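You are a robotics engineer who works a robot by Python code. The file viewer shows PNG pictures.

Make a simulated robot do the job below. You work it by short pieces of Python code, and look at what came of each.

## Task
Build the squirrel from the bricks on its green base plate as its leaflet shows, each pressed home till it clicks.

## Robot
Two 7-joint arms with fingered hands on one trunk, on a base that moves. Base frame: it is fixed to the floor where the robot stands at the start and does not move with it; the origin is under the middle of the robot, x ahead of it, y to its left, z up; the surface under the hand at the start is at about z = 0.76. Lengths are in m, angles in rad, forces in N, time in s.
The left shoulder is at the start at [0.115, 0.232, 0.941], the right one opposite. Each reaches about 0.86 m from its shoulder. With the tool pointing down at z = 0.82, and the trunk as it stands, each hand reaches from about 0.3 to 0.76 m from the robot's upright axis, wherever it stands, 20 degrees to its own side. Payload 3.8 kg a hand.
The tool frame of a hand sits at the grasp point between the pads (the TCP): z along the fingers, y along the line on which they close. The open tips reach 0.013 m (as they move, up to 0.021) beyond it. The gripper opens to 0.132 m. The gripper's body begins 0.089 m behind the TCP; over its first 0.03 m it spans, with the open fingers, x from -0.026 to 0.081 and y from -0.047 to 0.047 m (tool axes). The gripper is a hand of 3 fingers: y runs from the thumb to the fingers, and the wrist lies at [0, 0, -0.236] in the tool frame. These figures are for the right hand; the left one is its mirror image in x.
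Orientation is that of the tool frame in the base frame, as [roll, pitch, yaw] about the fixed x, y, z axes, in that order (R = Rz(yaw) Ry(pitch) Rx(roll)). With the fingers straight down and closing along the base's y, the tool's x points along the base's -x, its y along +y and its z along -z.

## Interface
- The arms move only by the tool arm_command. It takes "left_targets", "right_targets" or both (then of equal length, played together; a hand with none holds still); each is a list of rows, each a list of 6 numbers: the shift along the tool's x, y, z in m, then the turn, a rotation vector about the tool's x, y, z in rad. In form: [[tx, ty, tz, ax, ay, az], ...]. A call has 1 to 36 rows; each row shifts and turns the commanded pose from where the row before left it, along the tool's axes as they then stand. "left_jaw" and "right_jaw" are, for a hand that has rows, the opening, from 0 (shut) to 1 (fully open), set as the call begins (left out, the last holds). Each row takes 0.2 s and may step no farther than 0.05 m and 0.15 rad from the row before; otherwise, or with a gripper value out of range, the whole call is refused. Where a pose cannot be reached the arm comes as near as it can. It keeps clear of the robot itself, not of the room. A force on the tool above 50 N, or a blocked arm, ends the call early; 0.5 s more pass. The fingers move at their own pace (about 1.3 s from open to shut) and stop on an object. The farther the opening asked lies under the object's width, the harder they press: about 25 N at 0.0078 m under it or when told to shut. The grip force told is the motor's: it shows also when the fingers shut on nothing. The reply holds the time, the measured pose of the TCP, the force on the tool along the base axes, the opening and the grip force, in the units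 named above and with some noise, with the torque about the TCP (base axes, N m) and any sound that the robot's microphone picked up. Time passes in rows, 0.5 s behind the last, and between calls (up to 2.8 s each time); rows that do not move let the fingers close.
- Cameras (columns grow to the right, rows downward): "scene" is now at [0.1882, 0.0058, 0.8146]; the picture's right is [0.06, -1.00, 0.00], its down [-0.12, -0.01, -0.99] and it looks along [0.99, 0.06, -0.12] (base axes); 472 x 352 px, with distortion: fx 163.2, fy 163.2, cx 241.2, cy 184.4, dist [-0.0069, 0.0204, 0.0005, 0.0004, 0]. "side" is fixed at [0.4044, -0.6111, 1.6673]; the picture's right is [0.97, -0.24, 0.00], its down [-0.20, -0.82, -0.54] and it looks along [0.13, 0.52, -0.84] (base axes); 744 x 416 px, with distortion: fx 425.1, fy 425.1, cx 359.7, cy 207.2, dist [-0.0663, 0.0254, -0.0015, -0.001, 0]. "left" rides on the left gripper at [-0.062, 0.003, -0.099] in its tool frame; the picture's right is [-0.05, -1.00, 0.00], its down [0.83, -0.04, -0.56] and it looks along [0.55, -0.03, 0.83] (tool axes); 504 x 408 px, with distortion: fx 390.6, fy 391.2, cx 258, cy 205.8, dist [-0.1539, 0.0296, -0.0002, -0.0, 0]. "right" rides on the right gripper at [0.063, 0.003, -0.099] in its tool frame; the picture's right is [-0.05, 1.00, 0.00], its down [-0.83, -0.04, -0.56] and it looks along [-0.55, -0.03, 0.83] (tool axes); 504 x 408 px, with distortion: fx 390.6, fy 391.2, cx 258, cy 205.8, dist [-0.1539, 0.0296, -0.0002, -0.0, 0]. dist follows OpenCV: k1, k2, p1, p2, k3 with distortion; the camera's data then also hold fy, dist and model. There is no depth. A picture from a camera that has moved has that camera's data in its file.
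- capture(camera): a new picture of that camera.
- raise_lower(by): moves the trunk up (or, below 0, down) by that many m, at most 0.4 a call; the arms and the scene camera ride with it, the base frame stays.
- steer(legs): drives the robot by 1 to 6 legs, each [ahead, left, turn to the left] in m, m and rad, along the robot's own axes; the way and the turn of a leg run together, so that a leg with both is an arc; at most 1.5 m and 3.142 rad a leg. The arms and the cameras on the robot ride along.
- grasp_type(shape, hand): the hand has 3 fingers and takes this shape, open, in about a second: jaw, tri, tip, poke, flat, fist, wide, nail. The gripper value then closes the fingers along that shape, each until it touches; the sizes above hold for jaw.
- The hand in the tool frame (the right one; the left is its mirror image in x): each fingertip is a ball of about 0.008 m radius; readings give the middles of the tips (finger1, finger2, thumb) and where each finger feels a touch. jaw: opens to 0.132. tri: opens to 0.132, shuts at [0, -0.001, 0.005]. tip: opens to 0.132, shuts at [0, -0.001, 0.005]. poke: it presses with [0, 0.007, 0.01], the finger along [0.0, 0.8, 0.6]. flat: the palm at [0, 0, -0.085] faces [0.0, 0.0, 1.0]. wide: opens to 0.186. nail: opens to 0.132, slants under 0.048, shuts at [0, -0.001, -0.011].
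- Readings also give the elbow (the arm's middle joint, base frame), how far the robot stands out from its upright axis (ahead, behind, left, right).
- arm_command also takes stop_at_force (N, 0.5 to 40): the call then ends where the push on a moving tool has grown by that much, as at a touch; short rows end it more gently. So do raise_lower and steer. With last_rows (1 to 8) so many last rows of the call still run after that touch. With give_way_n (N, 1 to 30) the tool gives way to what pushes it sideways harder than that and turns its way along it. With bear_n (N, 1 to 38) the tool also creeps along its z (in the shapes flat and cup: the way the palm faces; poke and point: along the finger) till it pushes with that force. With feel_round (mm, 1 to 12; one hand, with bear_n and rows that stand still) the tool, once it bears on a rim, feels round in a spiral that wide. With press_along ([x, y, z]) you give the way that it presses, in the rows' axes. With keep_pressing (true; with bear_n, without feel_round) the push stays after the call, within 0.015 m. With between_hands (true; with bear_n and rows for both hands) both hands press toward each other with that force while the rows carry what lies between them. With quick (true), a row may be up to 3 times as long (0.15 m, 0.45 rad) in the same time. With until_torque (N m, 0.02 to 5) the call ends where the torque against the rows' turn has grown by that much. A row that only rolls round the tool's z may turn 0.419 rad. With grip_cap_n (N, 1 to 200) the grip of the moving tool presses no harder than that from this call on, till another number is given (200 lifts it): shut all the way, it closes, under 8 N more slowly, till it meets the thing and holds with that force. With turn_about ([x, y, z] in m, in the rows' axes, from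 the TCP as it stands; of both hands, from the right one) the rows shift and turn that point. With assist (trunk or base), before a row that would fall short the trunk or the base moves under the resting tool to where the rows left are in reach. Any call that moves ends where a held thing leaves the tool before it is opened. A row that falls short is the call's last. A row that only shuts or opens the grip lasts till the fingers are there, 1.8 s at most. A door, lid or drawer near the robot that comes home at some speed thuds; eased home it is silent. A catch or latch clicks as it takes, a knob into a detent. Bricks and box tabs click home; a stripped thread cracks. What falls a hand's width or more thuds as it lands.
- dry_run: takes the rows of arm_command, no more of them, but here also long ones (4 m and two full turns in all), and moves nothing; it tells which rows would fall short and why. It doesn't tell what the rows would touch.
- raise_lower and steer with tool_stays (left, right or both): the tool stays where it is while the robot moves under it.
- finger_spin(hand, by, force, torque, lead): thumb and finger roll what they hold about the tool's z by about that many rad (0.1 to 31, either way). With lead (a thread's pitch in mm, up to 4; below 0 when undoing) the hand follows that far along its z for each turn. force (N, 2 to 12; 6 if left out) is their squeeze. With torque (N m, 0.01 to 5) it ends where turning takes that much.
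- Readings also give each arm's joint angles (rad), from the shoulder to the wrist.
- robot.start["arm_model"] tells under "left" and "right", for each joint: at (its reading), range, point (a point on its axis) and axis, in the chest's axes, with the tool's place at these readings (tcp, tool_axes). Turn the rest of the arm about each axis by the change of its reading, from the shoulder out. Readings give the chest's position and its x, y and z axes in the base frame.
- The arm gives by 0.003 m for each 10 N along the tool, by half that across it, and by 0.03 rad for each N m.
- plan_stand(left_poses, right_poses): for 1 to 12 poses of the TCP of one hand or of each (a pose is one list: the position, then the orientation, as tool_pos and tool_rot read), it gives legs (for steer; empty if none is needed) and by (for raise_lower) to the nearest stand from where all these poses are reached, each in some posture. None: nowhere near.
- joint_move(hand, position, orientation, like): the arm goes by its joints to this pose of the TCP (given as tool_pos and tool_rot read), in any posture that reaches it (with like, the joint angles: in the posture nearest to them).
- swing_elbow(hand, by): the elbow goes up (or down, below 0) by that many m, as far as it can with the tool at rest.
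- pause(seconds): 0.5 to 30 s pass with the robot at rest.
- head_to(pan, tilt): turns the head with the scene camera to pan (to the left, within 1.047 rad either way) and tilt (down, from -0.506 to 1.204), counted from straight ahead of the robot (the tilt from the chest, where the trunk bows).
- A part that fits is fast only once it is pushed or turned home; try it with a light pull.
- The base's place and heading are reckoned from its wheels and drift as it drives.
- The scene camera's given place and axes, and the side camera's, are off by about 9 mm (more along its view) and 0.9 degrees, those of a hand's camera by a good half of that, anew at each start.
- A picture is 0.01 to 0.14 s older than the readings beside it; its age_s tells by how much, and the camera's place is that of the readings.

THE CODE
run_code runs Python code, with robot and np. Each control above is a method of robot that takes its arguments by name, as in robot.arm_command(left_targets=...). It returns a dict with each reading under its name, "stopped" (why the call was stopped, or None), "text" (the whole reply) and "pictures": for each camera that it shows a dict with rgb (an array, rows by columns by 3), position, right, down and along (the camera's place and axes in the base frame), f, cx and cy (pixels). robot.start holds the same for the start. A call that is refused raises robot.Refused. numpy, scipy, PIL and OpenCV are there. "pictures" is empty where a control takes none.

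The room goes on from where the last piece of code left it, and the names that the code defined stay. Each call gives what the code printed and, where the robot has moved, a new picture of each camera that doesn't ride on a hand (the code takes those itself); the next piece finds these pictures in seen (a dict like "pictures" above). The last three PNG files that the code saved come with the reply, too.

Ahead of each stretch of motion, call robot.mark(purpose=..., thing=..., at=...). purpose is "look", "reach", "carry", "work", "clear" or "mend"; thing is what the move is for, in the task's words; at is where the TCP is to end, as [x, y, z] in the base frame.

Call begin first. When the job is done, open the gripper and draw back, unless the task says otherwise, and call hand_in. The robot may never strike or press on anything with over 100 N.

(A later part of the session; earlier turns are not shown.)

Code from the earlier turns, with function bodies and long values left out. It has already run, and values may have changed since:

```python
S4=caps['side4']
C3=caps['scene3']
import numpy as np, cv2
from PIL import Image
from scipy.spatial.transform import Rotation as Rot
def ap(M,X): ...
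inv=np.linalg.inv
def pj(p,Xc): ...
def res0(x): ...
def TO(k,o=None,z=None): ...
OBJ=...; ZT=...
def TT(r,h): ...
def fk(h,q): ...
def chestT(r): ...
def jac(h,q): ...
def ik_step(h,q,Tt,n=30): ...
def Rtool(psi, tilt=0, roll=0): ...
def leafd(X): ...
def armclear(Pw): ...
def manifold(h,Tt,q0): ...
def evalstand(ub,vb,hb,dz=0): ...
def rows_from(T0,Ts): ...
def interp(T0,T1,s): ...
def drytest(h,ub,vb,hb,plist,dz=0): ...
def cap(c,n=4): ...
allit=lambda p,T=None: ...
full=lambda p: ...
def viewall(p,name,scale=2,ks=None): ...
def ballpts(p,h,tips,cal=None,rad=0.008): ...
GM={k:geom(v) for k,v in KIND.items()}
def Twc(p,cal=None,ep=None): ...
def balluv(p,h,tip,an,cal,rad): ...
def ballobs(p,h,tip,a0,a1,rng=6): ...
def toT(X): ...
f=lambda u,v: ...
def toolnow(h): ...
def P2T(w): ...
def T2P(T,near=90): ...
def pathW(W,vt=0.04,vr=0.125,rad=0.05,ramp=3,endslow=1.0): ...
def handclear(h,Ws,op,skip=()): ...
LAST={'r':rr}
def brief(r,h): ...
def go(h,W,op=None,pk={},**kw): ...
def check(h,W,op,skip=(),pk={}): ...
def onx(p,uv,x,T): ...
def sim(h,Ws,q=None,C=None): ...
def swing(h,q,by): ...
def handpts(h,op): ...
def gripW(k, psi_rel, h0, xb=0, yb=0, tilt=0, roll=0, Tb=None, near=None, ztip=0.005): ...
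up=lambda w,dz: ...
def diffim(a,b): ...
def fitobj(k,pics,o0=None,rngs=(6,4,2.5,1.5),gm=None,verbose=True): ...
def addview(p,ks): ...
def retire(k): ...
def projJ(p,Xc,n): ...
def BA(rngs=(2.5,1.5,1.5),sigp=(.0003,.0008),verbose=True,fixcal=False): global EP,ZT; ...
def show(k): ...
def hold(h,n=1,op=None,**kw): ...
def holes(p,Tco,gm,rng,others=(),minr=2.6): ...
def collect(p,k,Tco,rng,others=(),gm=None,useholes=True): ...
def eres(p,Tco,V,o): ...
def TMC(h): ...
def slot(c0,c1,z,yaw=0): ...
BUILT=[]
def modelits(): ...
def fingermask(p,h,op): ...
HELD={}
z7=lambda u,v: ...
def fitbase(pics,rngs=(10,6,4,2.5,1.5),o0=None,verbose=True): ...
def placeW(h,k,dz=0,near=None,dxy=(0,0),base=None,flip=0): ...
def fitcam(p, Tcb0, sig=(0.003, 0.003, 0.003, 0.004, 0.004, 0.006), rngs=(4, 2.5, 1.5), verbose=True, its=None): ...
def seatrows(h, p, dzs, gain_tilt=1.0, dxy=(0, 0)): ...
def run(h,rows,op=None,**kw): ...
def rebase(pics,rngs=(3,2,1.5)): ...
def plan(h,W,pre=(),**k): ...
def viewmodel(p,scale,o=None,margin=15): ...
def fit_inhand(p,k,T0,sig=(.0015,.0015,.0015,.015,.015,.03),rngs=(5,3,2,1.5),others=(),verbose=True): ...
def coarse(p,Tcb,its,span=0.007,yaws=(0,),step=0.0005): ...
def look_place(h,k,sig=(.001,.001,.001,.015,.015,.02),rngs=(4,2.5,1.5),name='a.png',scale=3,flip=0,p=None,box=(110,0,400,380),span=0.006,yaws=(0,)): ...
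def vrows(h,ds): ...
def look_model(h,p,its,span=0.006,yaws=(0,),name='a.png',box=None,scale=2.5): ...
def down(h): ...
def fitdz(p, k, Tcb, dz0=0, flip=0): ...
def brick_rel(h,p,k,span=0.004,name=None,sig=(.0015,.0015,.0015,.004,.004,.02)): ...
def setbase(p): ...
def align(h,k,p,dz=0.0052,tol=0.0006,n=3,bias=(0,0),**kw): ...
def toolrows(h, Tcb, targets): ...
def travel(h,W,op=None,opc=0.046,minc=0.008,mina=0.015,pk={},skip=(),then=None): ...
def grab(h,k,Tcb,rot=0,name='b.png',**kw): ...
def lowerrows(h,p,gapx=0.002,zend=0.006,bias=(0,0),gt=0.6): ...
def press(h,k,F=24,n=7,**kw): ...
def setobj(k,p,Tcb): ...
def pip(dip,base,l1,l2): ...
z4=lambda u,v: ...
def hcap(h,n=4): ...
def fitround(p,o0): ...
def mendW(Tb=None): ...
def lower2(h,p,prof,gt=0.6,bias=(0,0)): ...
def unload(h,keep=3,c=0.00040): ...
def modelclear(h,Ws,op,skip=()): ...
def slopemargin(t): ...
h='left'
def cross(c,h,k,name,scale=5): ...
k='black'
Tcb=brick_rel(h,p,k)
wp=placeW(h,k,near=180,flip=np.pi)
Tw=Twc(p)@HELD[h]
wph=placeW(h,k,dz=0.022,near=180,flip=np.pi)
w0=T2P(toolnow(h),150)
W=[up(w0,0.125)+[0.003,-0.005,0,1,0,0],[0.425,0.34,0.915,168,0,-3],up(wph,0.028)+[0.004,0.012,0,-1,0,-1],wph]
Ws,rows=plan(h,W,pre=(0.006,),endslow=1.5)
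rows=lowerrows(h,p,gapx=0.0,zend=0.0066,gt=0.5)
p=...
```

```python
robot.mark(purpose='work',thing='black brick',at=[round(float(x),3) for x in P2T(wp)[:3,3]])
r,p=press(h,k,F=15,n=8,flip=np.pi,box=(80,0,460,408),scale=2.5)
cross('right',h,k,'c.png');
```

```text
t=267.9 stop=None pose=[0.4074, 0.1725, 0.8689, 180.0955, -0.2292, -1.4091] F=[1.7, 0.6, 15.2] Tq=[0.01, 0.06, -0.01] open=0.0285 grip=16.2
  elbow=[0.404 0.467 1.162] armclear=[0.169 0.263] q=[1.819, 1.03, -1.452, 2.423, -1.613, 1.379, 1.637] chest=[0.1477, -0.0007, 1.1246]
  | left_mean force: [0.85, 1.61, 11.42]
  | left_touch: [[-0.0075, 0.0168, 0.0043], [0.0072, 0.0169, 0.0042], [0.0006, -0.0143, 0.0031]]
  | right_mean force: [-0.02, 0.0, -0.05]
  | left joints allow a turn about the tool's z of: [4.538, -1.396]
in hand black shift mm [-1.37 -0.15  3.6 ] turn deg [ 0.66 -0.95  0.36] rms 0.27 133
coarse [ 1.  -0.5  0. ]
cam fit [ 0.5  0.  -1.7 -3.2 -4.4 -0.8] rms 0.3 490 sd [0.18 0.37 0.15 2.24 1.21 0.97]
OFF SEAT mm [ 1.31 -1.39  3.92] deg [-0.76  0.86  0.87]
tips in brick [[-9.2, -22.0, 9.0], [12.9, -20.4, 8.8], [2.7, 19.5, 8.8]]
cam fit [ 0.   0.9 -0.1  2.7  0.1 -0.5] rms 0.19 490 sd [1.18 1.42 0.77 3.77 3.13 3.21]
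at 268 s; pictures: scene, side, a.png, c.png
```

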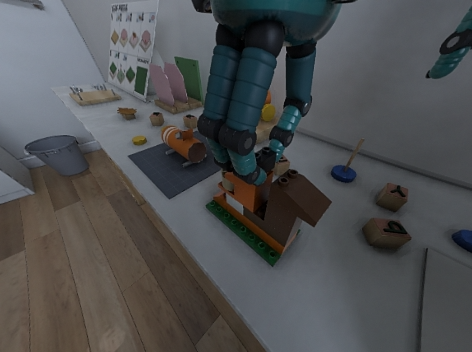

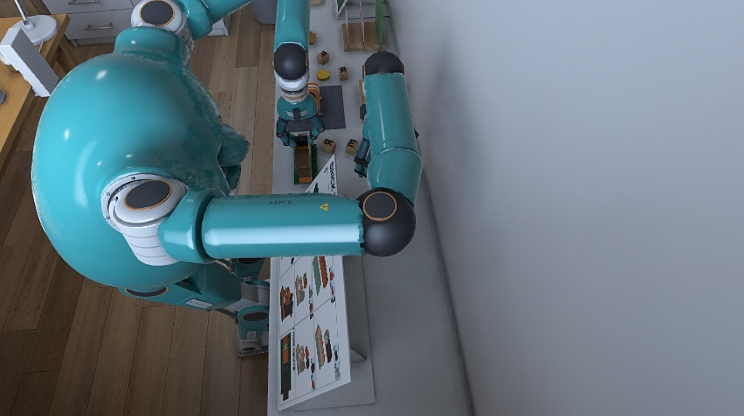

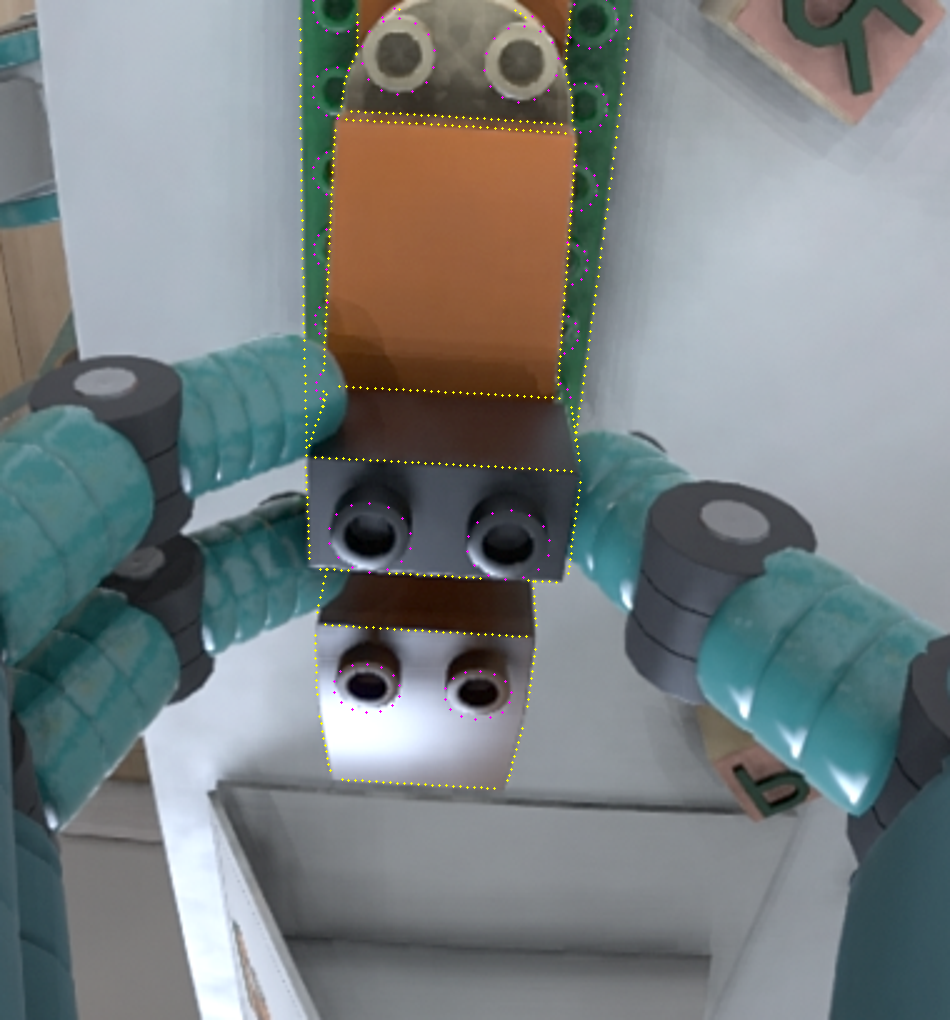

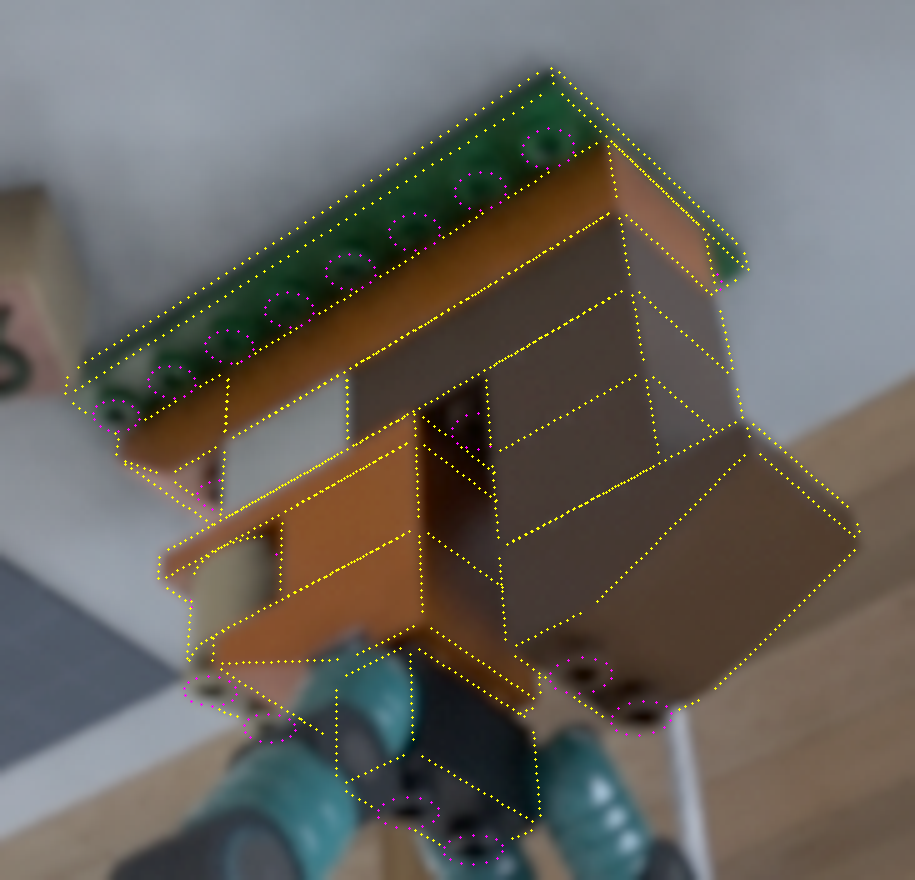

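```python
A=inv(p['Tcb'])@inv(TMC(h));Rl=A[:3,:3].T
rows=[list(Rl@[0,0,0.0045])+[0,0,0],list(Rl@[0,0,0.0030])+[0,0,0],list(Rl@[-0.0004,0.0012,0])+list(Rl@[0.004,0,-0.010])]
r=run(h,rows);p=look_place(h,k,flip=np.pi,box=(80,0,460,408),scale=2.5,span=0.003,sig=(.002,.002,.002,.02,.02,.02))
print((ap(inv(TMC(h)@HELD[h]),r[h+'_fingertips'])*1000).round(1).tolist());cross('right',h,k,'c.png');
```

```text
t=269.0 stop=None pose=[0.4047, 0.1729, 0.8708, 179.2361, -0.2292, -1.2945] F=[0.7, -0.4, -0.1] Tq=[0.01, -0.03, 0.01] open=0.0275 grip=11.1
  elbow=[0.406 0.468 1.161] armclear=[0.169 0.263] q=[1.824, 1.028, -1.445, 2.429, -1.602, 1.384, 1.63] chest=[0.1481, -0.0005, 1.1246]
  | left_touch: [[-0.009, 0.0169, 0.0044], [0.0067, 0.0164, 0.0048], [-0.0008, -0.0153, 0.0035]]
  | left joints allow a turn about the tool's z of: [4.538, -1.396]
in hand black shift mm [ 0.95 -0.08 -2.87] turn deg [-0.93 -0.4  -0.44] rms 0.24 145
coarse [2. 0. 0.]
cam fit [ 1.  -0.3 -1.2 -3.1 -8.5  7.8] rms 0.31 489 sd [0.18 0.39 0.17 2.41 1.21 0.97]
OFF SEAT mm [-0.39  0.64  4.04] deg [0.2  1.26 0.14]
[[-10.4, -21.7, 10.8], [12.0, -20.2, 11.3], [0.7, 21.5, 11.2]]
cam fit [ 1.2  0.9 -0.2  2.6 -1.7  6.8] rms 0.21 478 sd [1.38 1.41 0.77 3.74 3.61 3.3 ]
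at 269 s; pictures: scene, side, a.png, c.png
```

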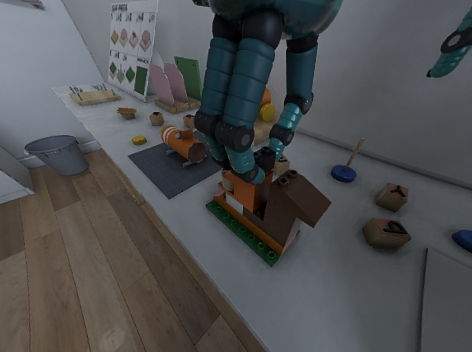

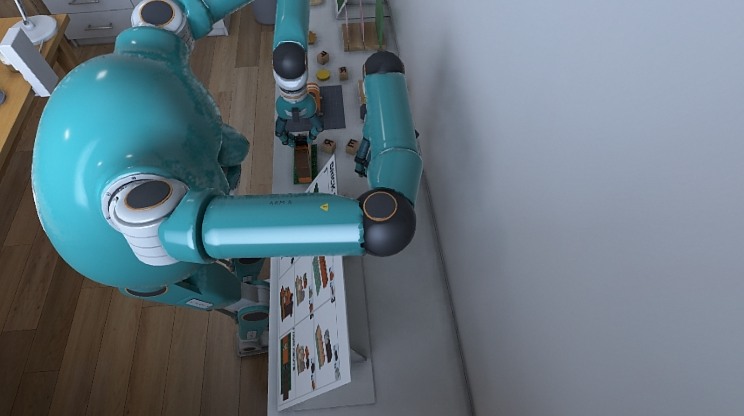

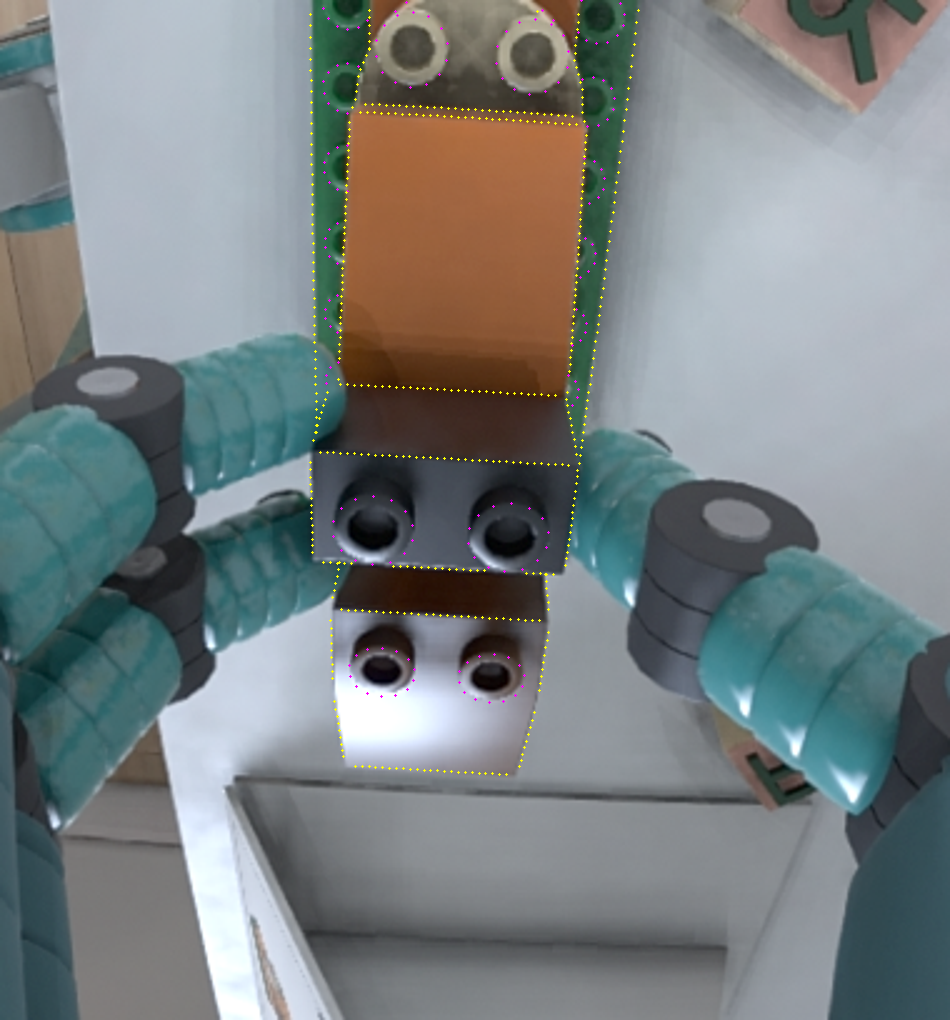

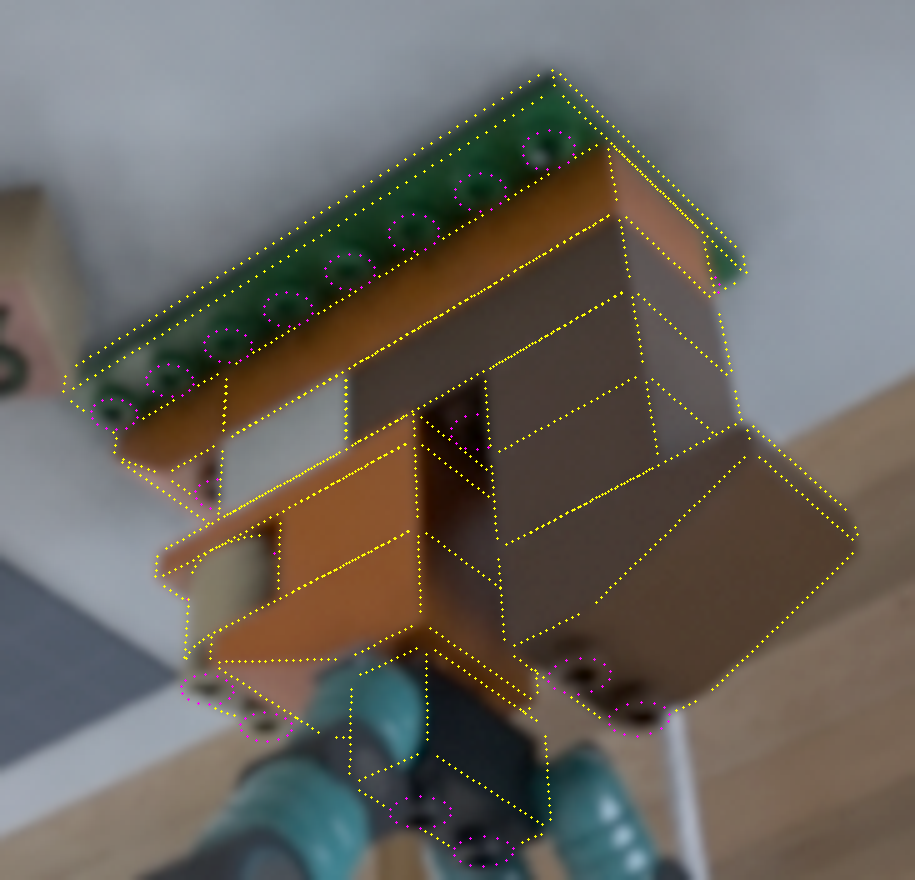

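```python
r,p=press(h,k,F=15,n=8,flip=np.pi,box=(80,0,460,408),scale=2.5)
cross('right',h,k,'c.png');
```

```text
t=270.7 stop=None pose=[0.4059, 0.1711, 0.8629, 179.2934, -0.2292, -1.1799] F=[-0.1, 0.1, 14.4] Tq=[0.07, 0.03, 0.0] open=0.0278 grip=15.6
  elbow=[0.406 0.465 1.156] armclear=[0.166 0.262] q=[1.806, 1.019, -1.456, 2.424, -1.628, 1.381, 1.634] chest=[0.1477, -0.0007, 1.1246]
  | left_mean force: [0.09, 0.64, 10.17]
  | left_touch: [[-0.0078, 0.0161, 0.0043], [0.0071, 0.0169, 0.0038], [-0.0006, -0.0138, 0.0032]]
  | right_mean force: [-0.1, -0.06, 0.14]
  | left joints allow a turn about the tool's z of: [4.538, -1.396]
  | heard: click
in hand black shift mm [ 0.34 -0.37  1.32] turn deg [-0.06  1.58 -0.6 ] rms 0.2 147
coarse [1.  0.5 0. ]
cam fit [  1.2  -0.1  -1.7  -2.2 -12.8  14.5] rms 0.31 489 sd [0.17 0.35 0.14 2.2  1.2  0.94]
OFF SEAT mm [-0.9   0.13 -1.67] deg [ 0.17 -0.41 -0.03]
tips in brick [[-11.7, -21.7, 10.9], [12.0, -19.7, 10.2], [1.2, 21.2, 10.7]]
cam fit [ 2.   0.9 -0.5  2.6 -2.  12.6] rms 0.22 467 sd [1.49 1.45 0.79 3.83 3.93 3.4 ]
at 271 s; pictures: scene, side, a.png, c.png
```

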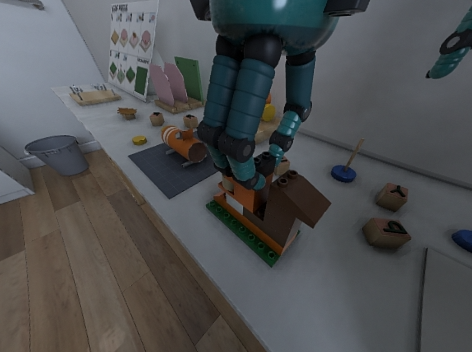

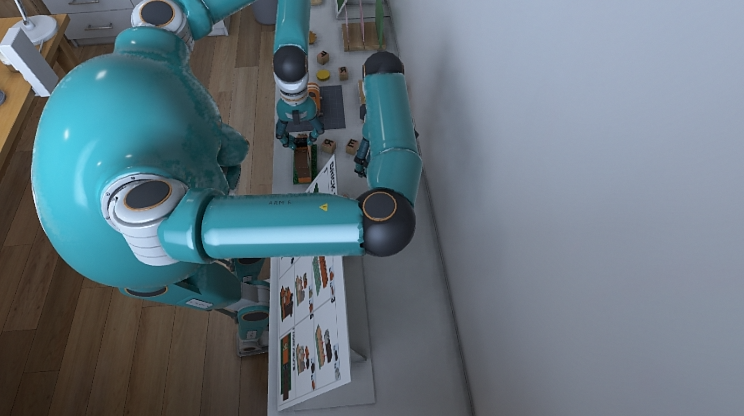

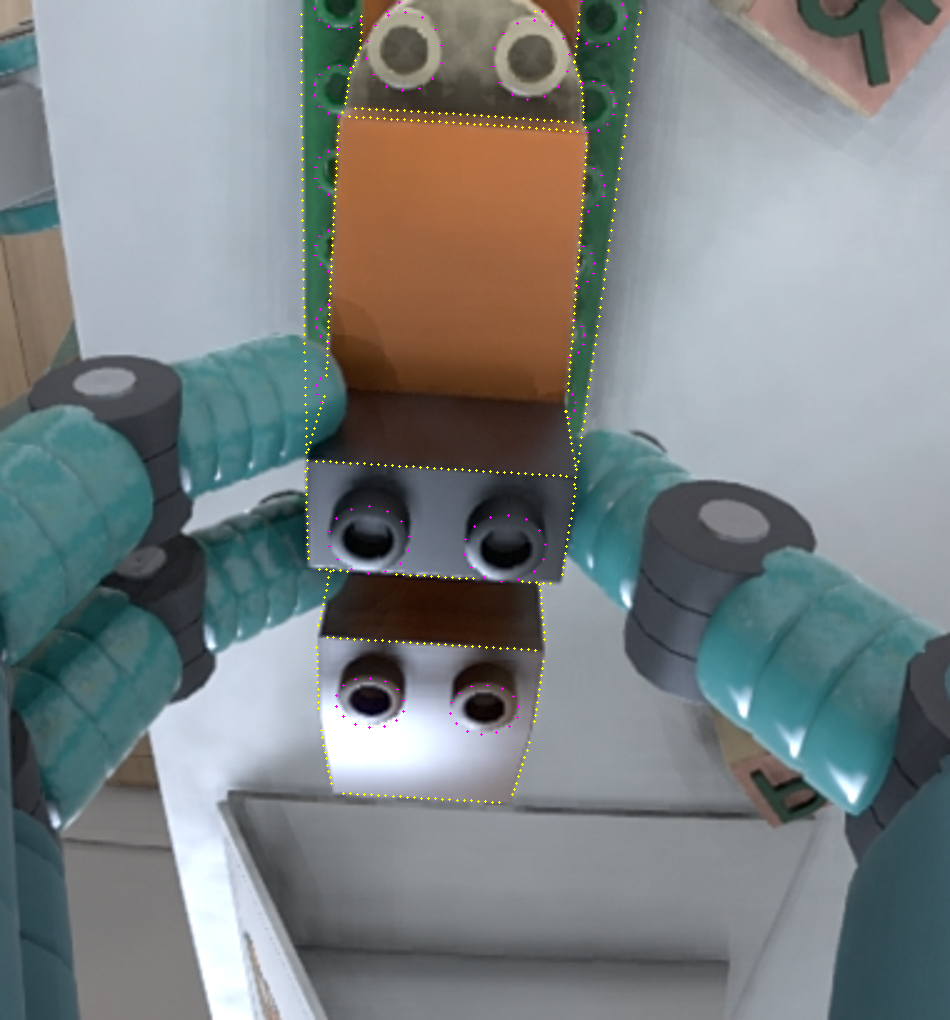

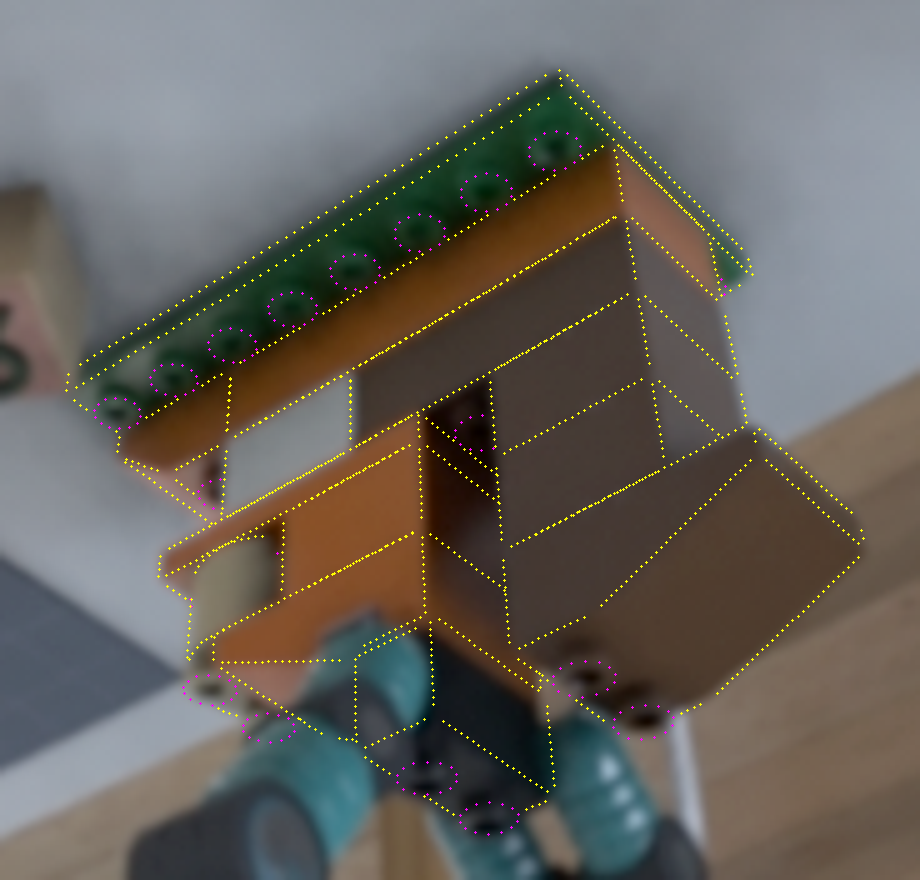

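```python
BUILT.append('black');setbase(p)
unload(h,keep=2);r=hold(h,1,op=0.05)
p=hcap(h);Tcb,o=look_model(h,p,modelits(),name='a.png',scale=2);print((ap(inv(TMC(h)@Tcb),r[h+'_fingertips'])*1000).round(1).tolist());setbase(p)
```

```text
base [0.4046 0.1814] 88.82
t=271.4 stop=None pose=[0.4055, 0.172, 0.8641, 179.2934, -0.2292, -1.2945] F=[-0.2, -1.1, 2.6] Tq=[0.01, -0.05, -0.02] open=0.0272 grip=15.9
  elbow=[0.402 0.465 1.158] armclear=[0.167 0.262] q=[1.808, 1.021, -1.452, 2.426, -1.625, 1.382, 1.635] chest=[0.148, -0.0007, 1.1245]
  | left_touch: [[-0.0076, 0.0166, 0.0051], [0.0075, 0.0174, 0.0041], [-0.0006, -0.0139, 0.0044]]
  | left joints allow a turn about the tool's z of: [4.538, -1.396]
t=272.6 stop=None pose=[0.4045, 0.1717, 0.8642, 179.408, -0.1719, -1.4664] F=[-0.6, -0.1, 0.0] Tq=[-0.02, -0.01, 0.01] open=0.0505 grip=0.1
  elbow=[0.405 0.468 1.158] armclear=[0.167 0.262] q=[1.806, 1.021, -1.454, 2.426, -1.627, 1.382, 1.634] chest=[0.1481, -0.0005, 1.1246]
  | left_mean force: [0.13, -0.47, 1.49]
  | right_mean force: [-0.01, -0.2, 0.14]
  | left joints allow a turn about the tool's z of: [4.538, -1.396]
coarse [-2.5 -0.5  0. ]
cam fit [ 0.2 -0.7 -3.  -5.  -3.  -0.8] rms 0.34 696 sd [0.14 0.26 0.13 1.82 0.96 0.86]
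base [0.4046 0.18  ] 88.77
[[2.3, 32.8, 98.0], [-21.5, 32.4, 97.7], [-8.3, -34.7, 97.2]]
base [0.4046 0.18  ] 88.77
at 273 s; pictures: scene, side, a.png
```

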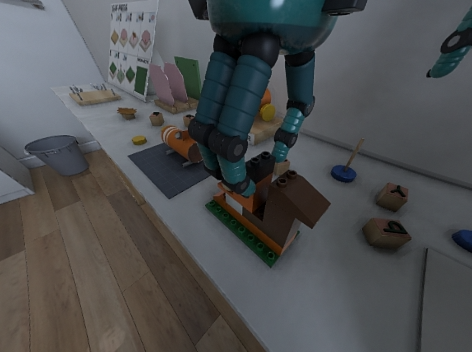

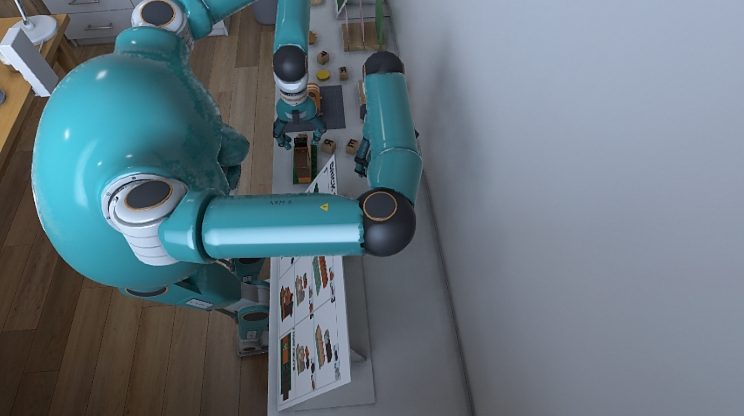

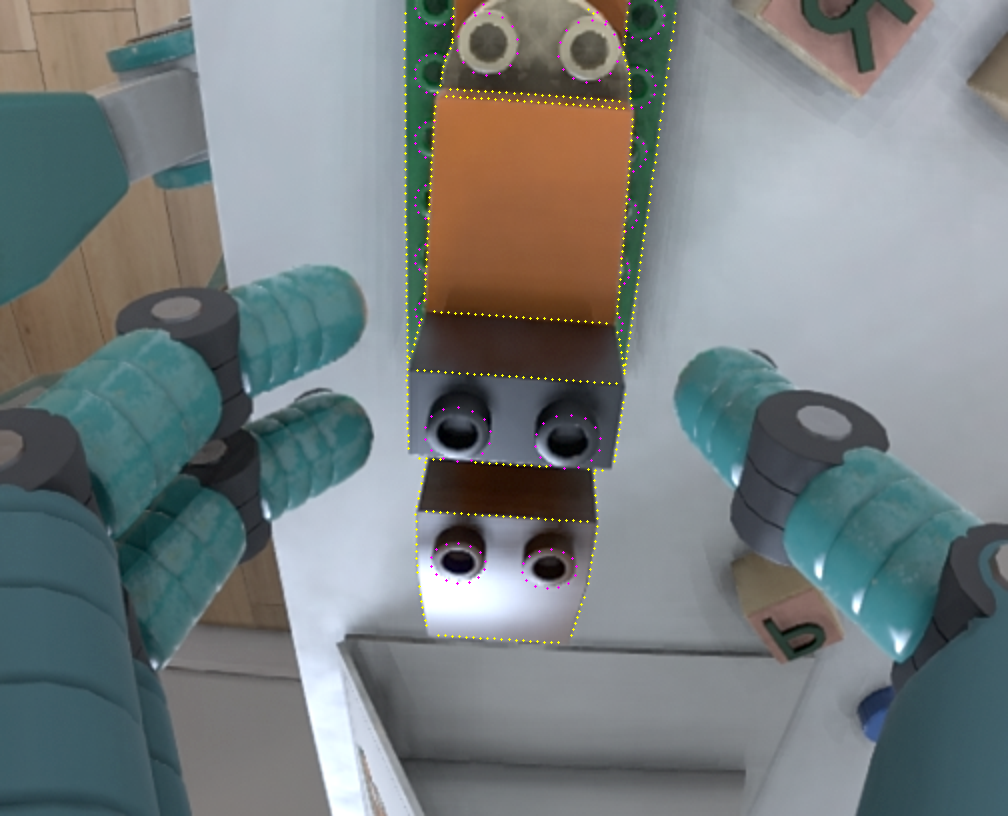

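```python
w0=T2P(toolnow(h),180)
W=[up(w0,0.065)+[0.003,0.002,0,0,0,-2],[0.45,0.39,0.945,170,-8,-2]]
robot.mark(purpose='clear',thing='finished squirrel',at=[round(float(x),3) for x in P2T(np.array(W[-1],float))[:3,3]])
Ws,rows=plan(h,W,pre=(0.008,));print(modelclear(h,Ws,0.05))
r=travel(h,W,op=0.075,opc=0.075,pk=dict(pre=(0.008,)))
ps=cap('scene',8);pd=cap('side',8);pl=hcap('left',8);pr=hcap('right',8)
o=fitbase([ps,pd,pl,pr],rngs=(4,3,2,1.5));retire('base');OBJ['base']=o
def rawcrop(p,scale,rot=0):
    Tc=inv(Twc(p))@TO('base');uv=np.concatenate([pj(p,ap(Tc@M,GM[b]['V'])) for a,b,M in modelits()]);lo=np.maximum(uv.min(0)-10,0).astype(int);hi=(uv.max(0)+10).astype(int)
    im=np.clip(p['rgb'][lo[1]:hi[1],lo[0]:hi[0]].astype(float),0,255);im=(255*(im/255)**0.7).astype(np.uint8)
    return Image.fromarray(im).resize((im.shape[1]*scale,im.shape[0]*scale),Image.BICUBIC).rotate(rot)
ims=[rawcrop(ps,5),rawcrop(pr,4,180),rawcrop(pl,4,180)];o_=Image.new('RGB',(sum(i.width for i in ims),max(i.height for i in ims)));x=0
for i in ims: o_.paste(i,(x,0));x+=i.width
o_.save('a.png')
Image.fromarray(viewmodel(ps,6)).save('b.png');Image.fromarray(pd['rgb'].astype(np.uint8)).resize((1488,832),Image.LANCZOS).save('c.png');print(BUILT)
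```

```text
(0.0088, 'black', 1)
11 rows {'R': 0.076, 'E': 0.097, 'carC': 0.101, 'fincar': 0.102} leaf/wall [0.171 0.213] err 0.0000 elbow [0.208 0.572 1.212] margin j4 0.08 | every row is in reach
t=275.2 stop=None pose=[0.4524, 0.3905, 0.9461, 170.0688, -7.9641, -2.0393] F=[-0.3, 0.2, 0.0] Tq=[0.03, -0.01, -0.01] open=0.0739 grip=0.0
  elbow=[0.211 0.571 1.211] armclear=[0.388 0.211] q=[1.665, 1.735, -1.26, 2.128, -1.222, 1.417, 0.435] chest=[0.1472, 0.0015, 1.127]
  | left joints allow a turn about the tool's z of: [3.316, -2.443]
base from ['scene', 'side', 'left', 'right'] [0.4037 0.1804] 88.89 rms 0.45 1690
['oslope2', 'o2x6', 'br2x4', 'white', 'br1', 'oplate', 'tan', 'o2x2', 'br2', 'oslope3', 'bslope', 'black']
at 275 s; pictures: scene, side, a.png, b.png, c.png
```

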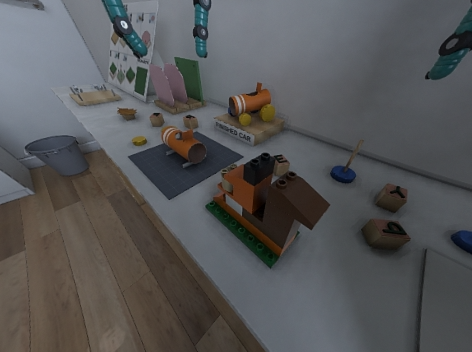

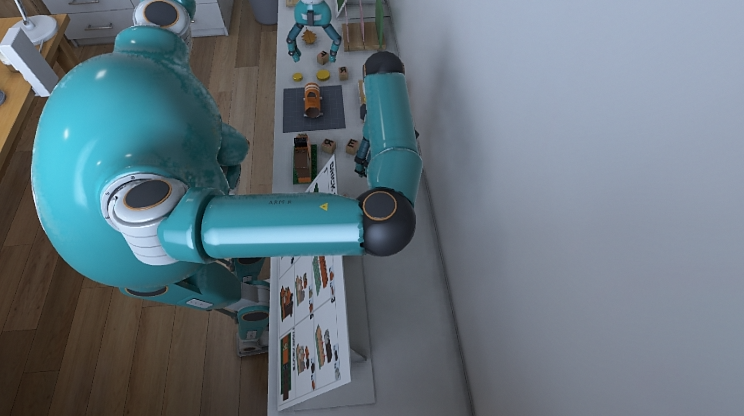

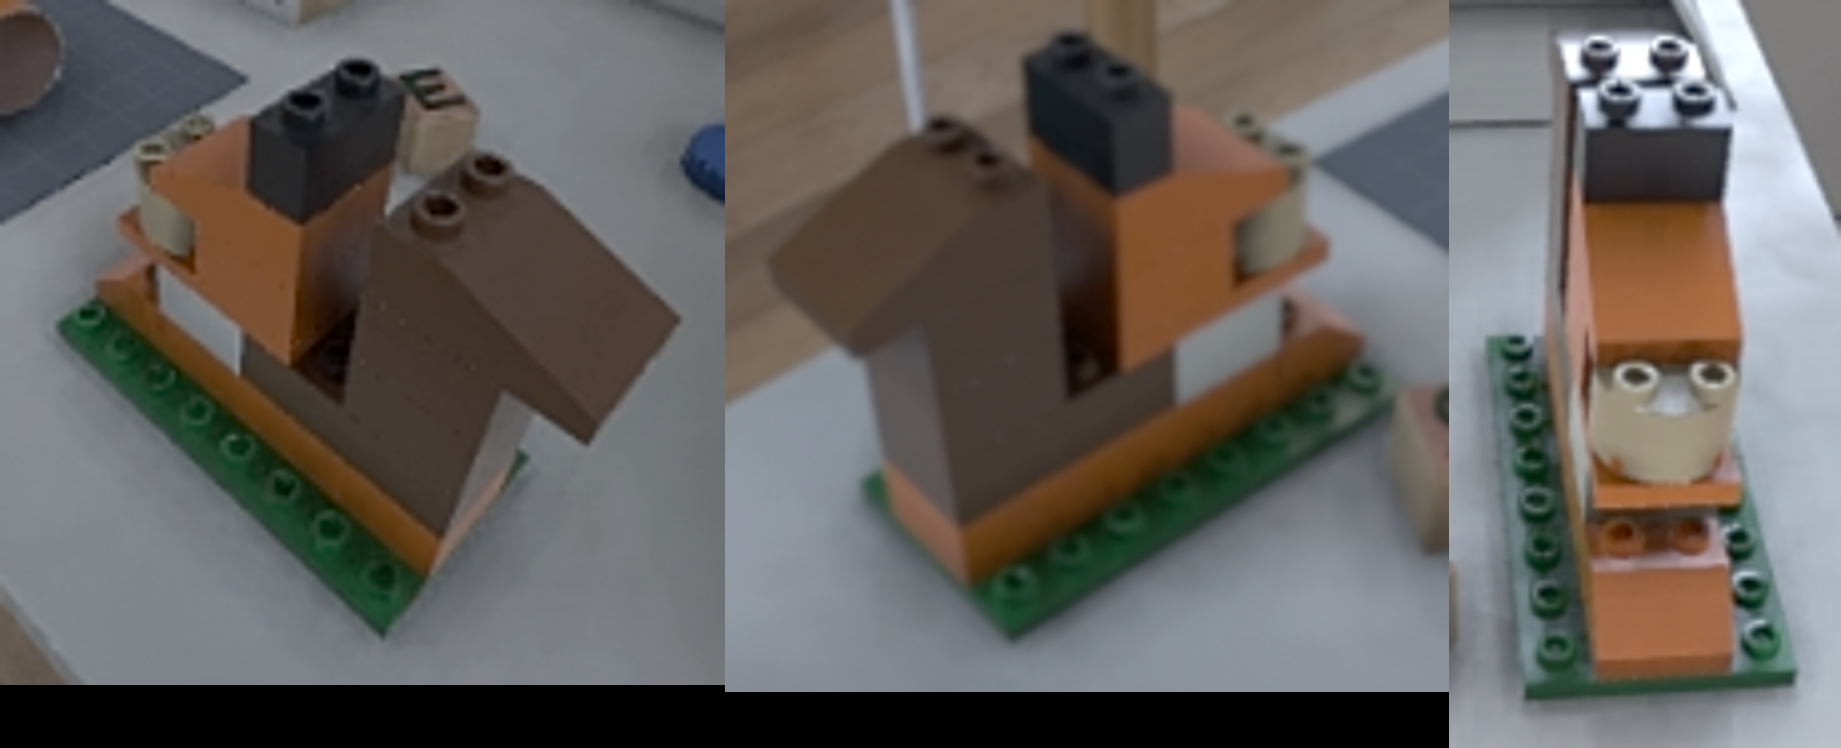

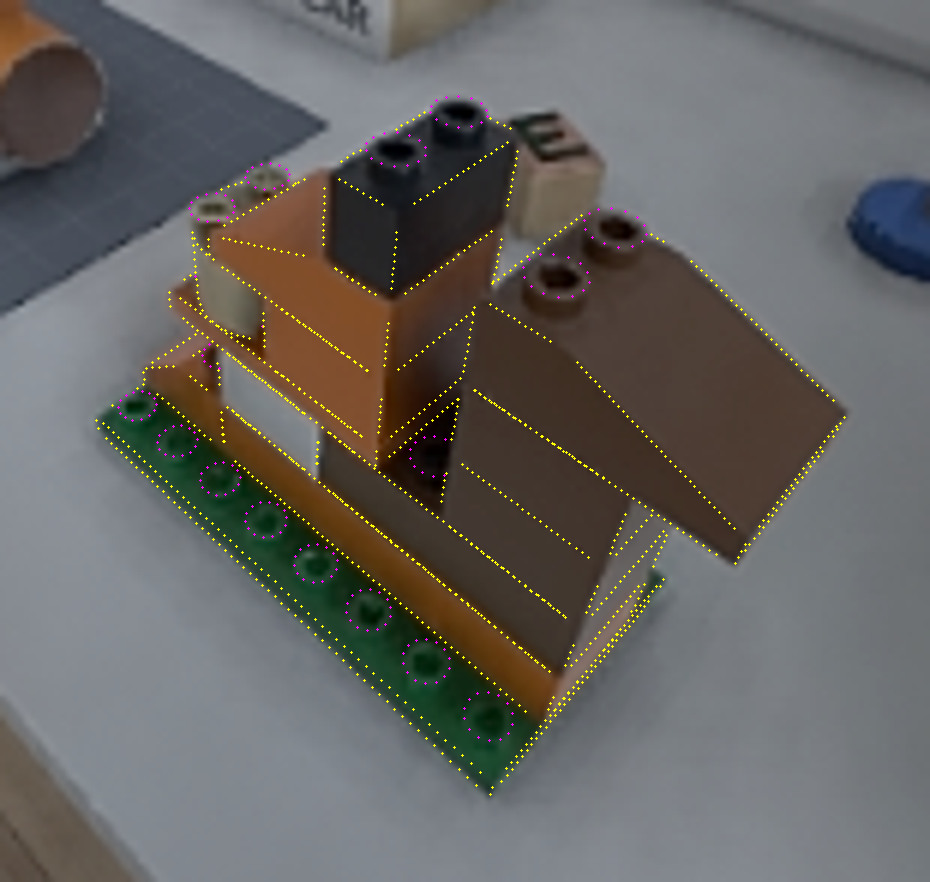

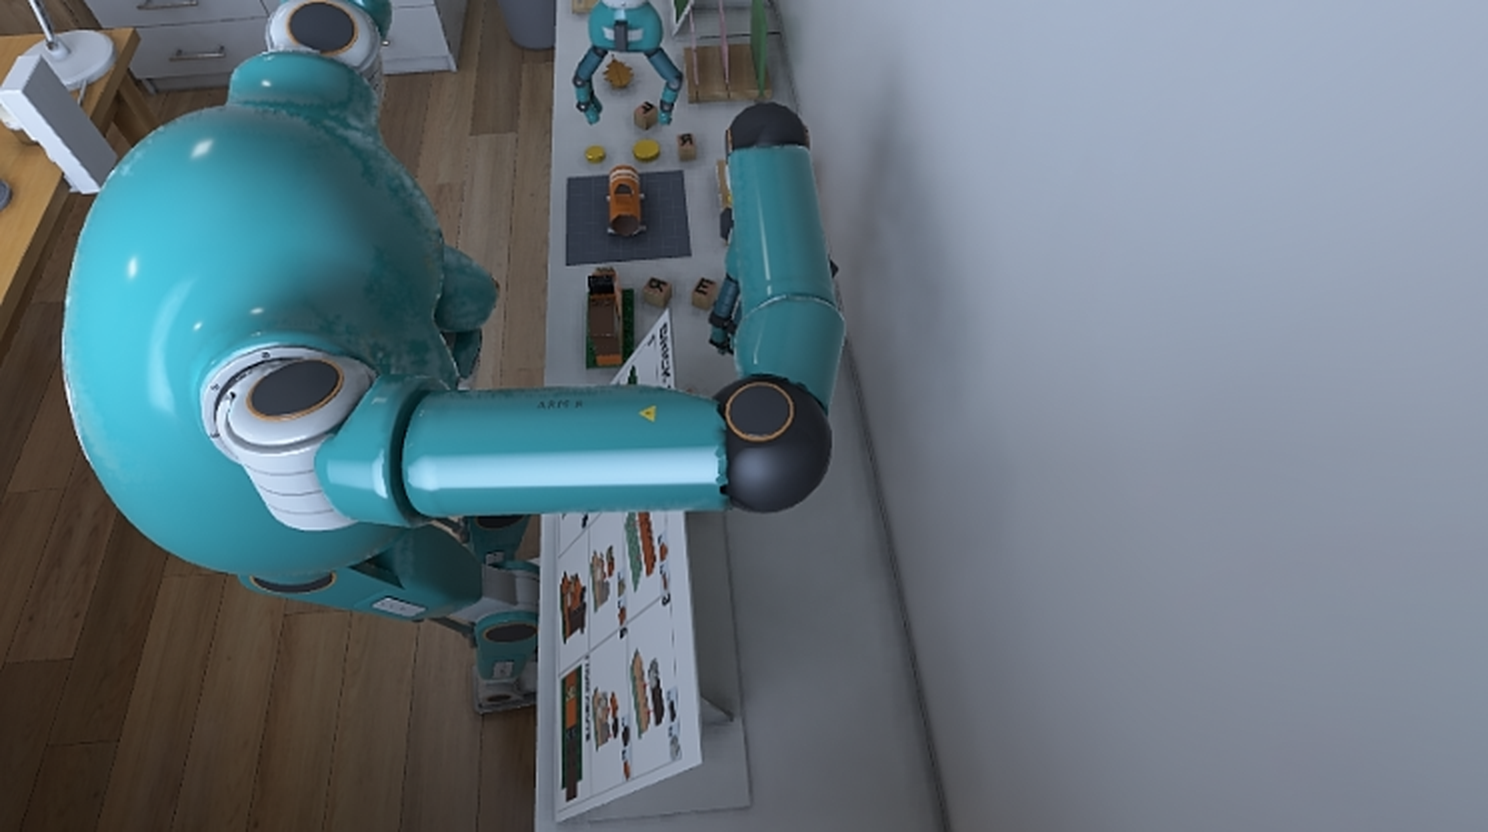

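```python
def cr(p,box,s):
    im=np.clip(p['rgb'][box[1]:box[3],box[0]:box[2]].astype(float),0,255);im=(255*(im/255)**0.75).astype(np.uint8);return Image.fromarray(im).resize((im.shape[1]*s,im.shape[0]*s),Image.BICUBIC)
cr(C3,(160,45,410,150),6).save('a.png')
a1=cr(S4,(255,0,470,416),3);a2=cr(pd,(255,0,470,416),3);o_=Image.new('RGB',(a1.width*2,a1.height));o_.paste(a1,(0,0));o_.paste(a2,(a1.width,0));o_.save('b.png')
print({k_:LAST['r'][k_] for k_ in ('left_opening','right_opening','left_force','right_force')})
```

```text
{'left_opening': 0.0739, 'right_opening': 0.0894, 'left_force': [-0.3, 0.2, 0.0], 'right_force': [0.0, 0.5, -0.1]}
at 275 s; pictures: a.png, b.png
```

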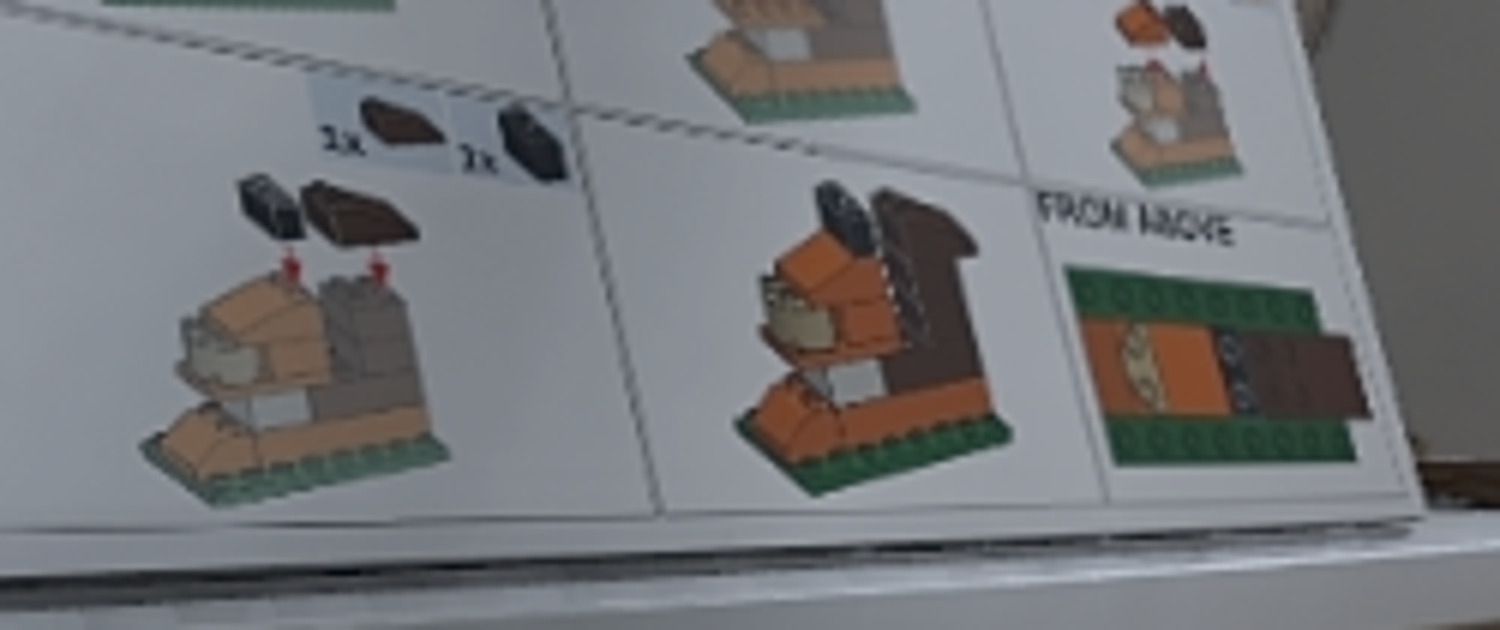

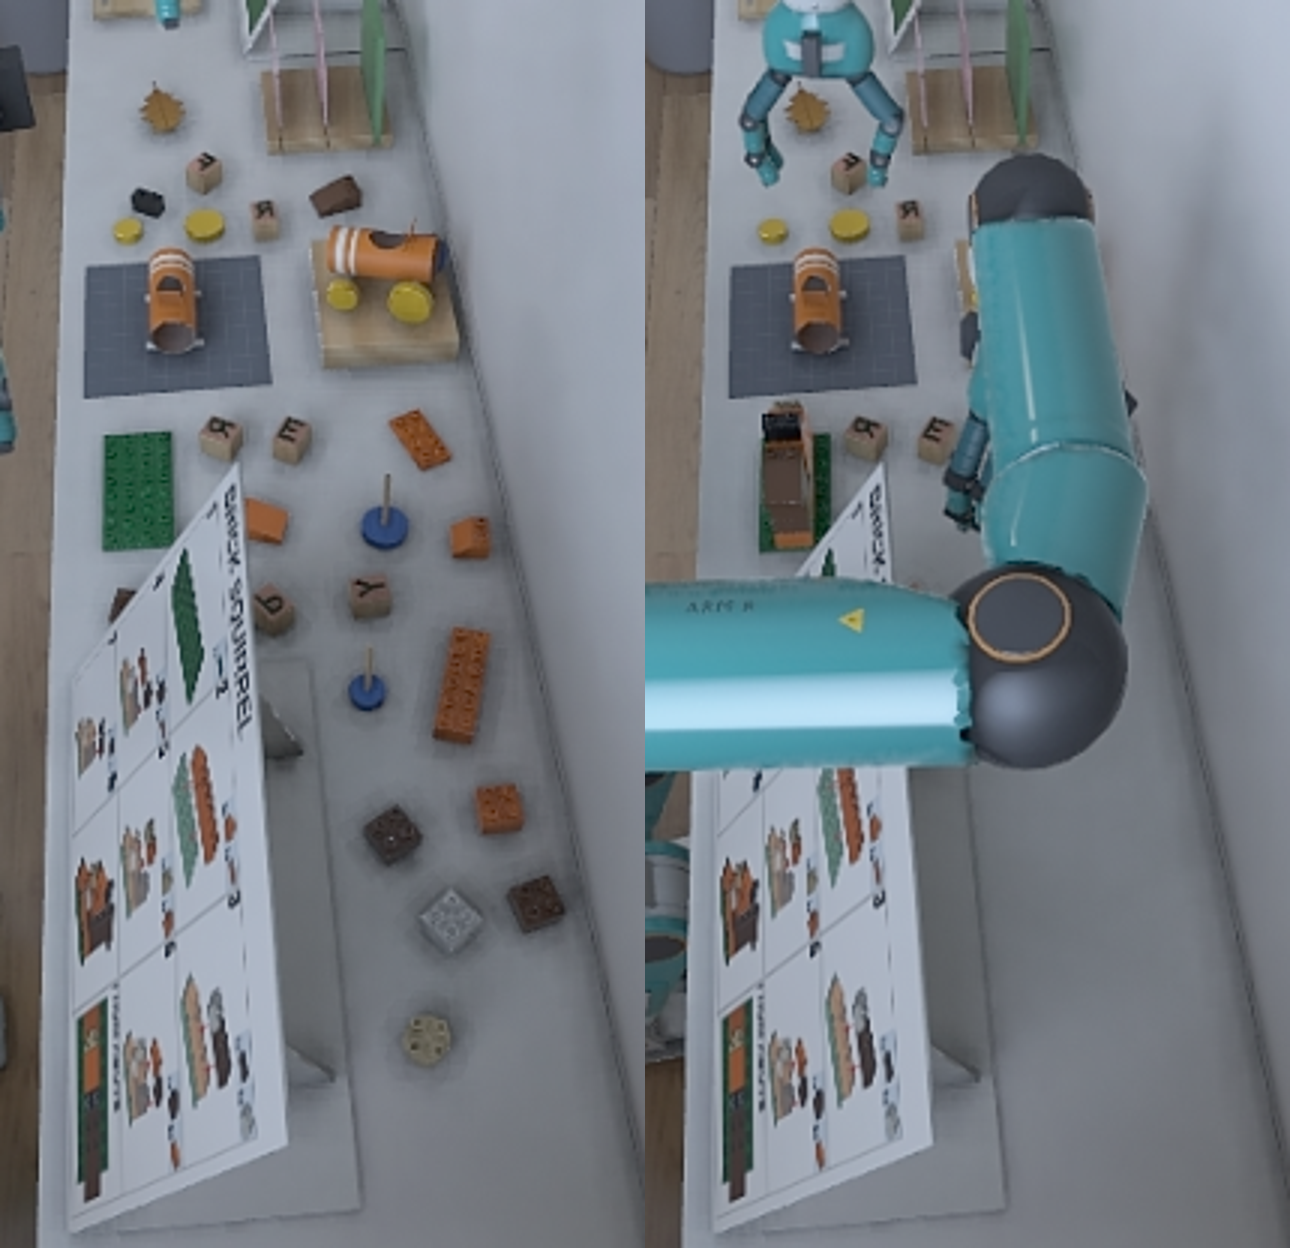

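Request:
hand_in()

```text
Handed in.
```

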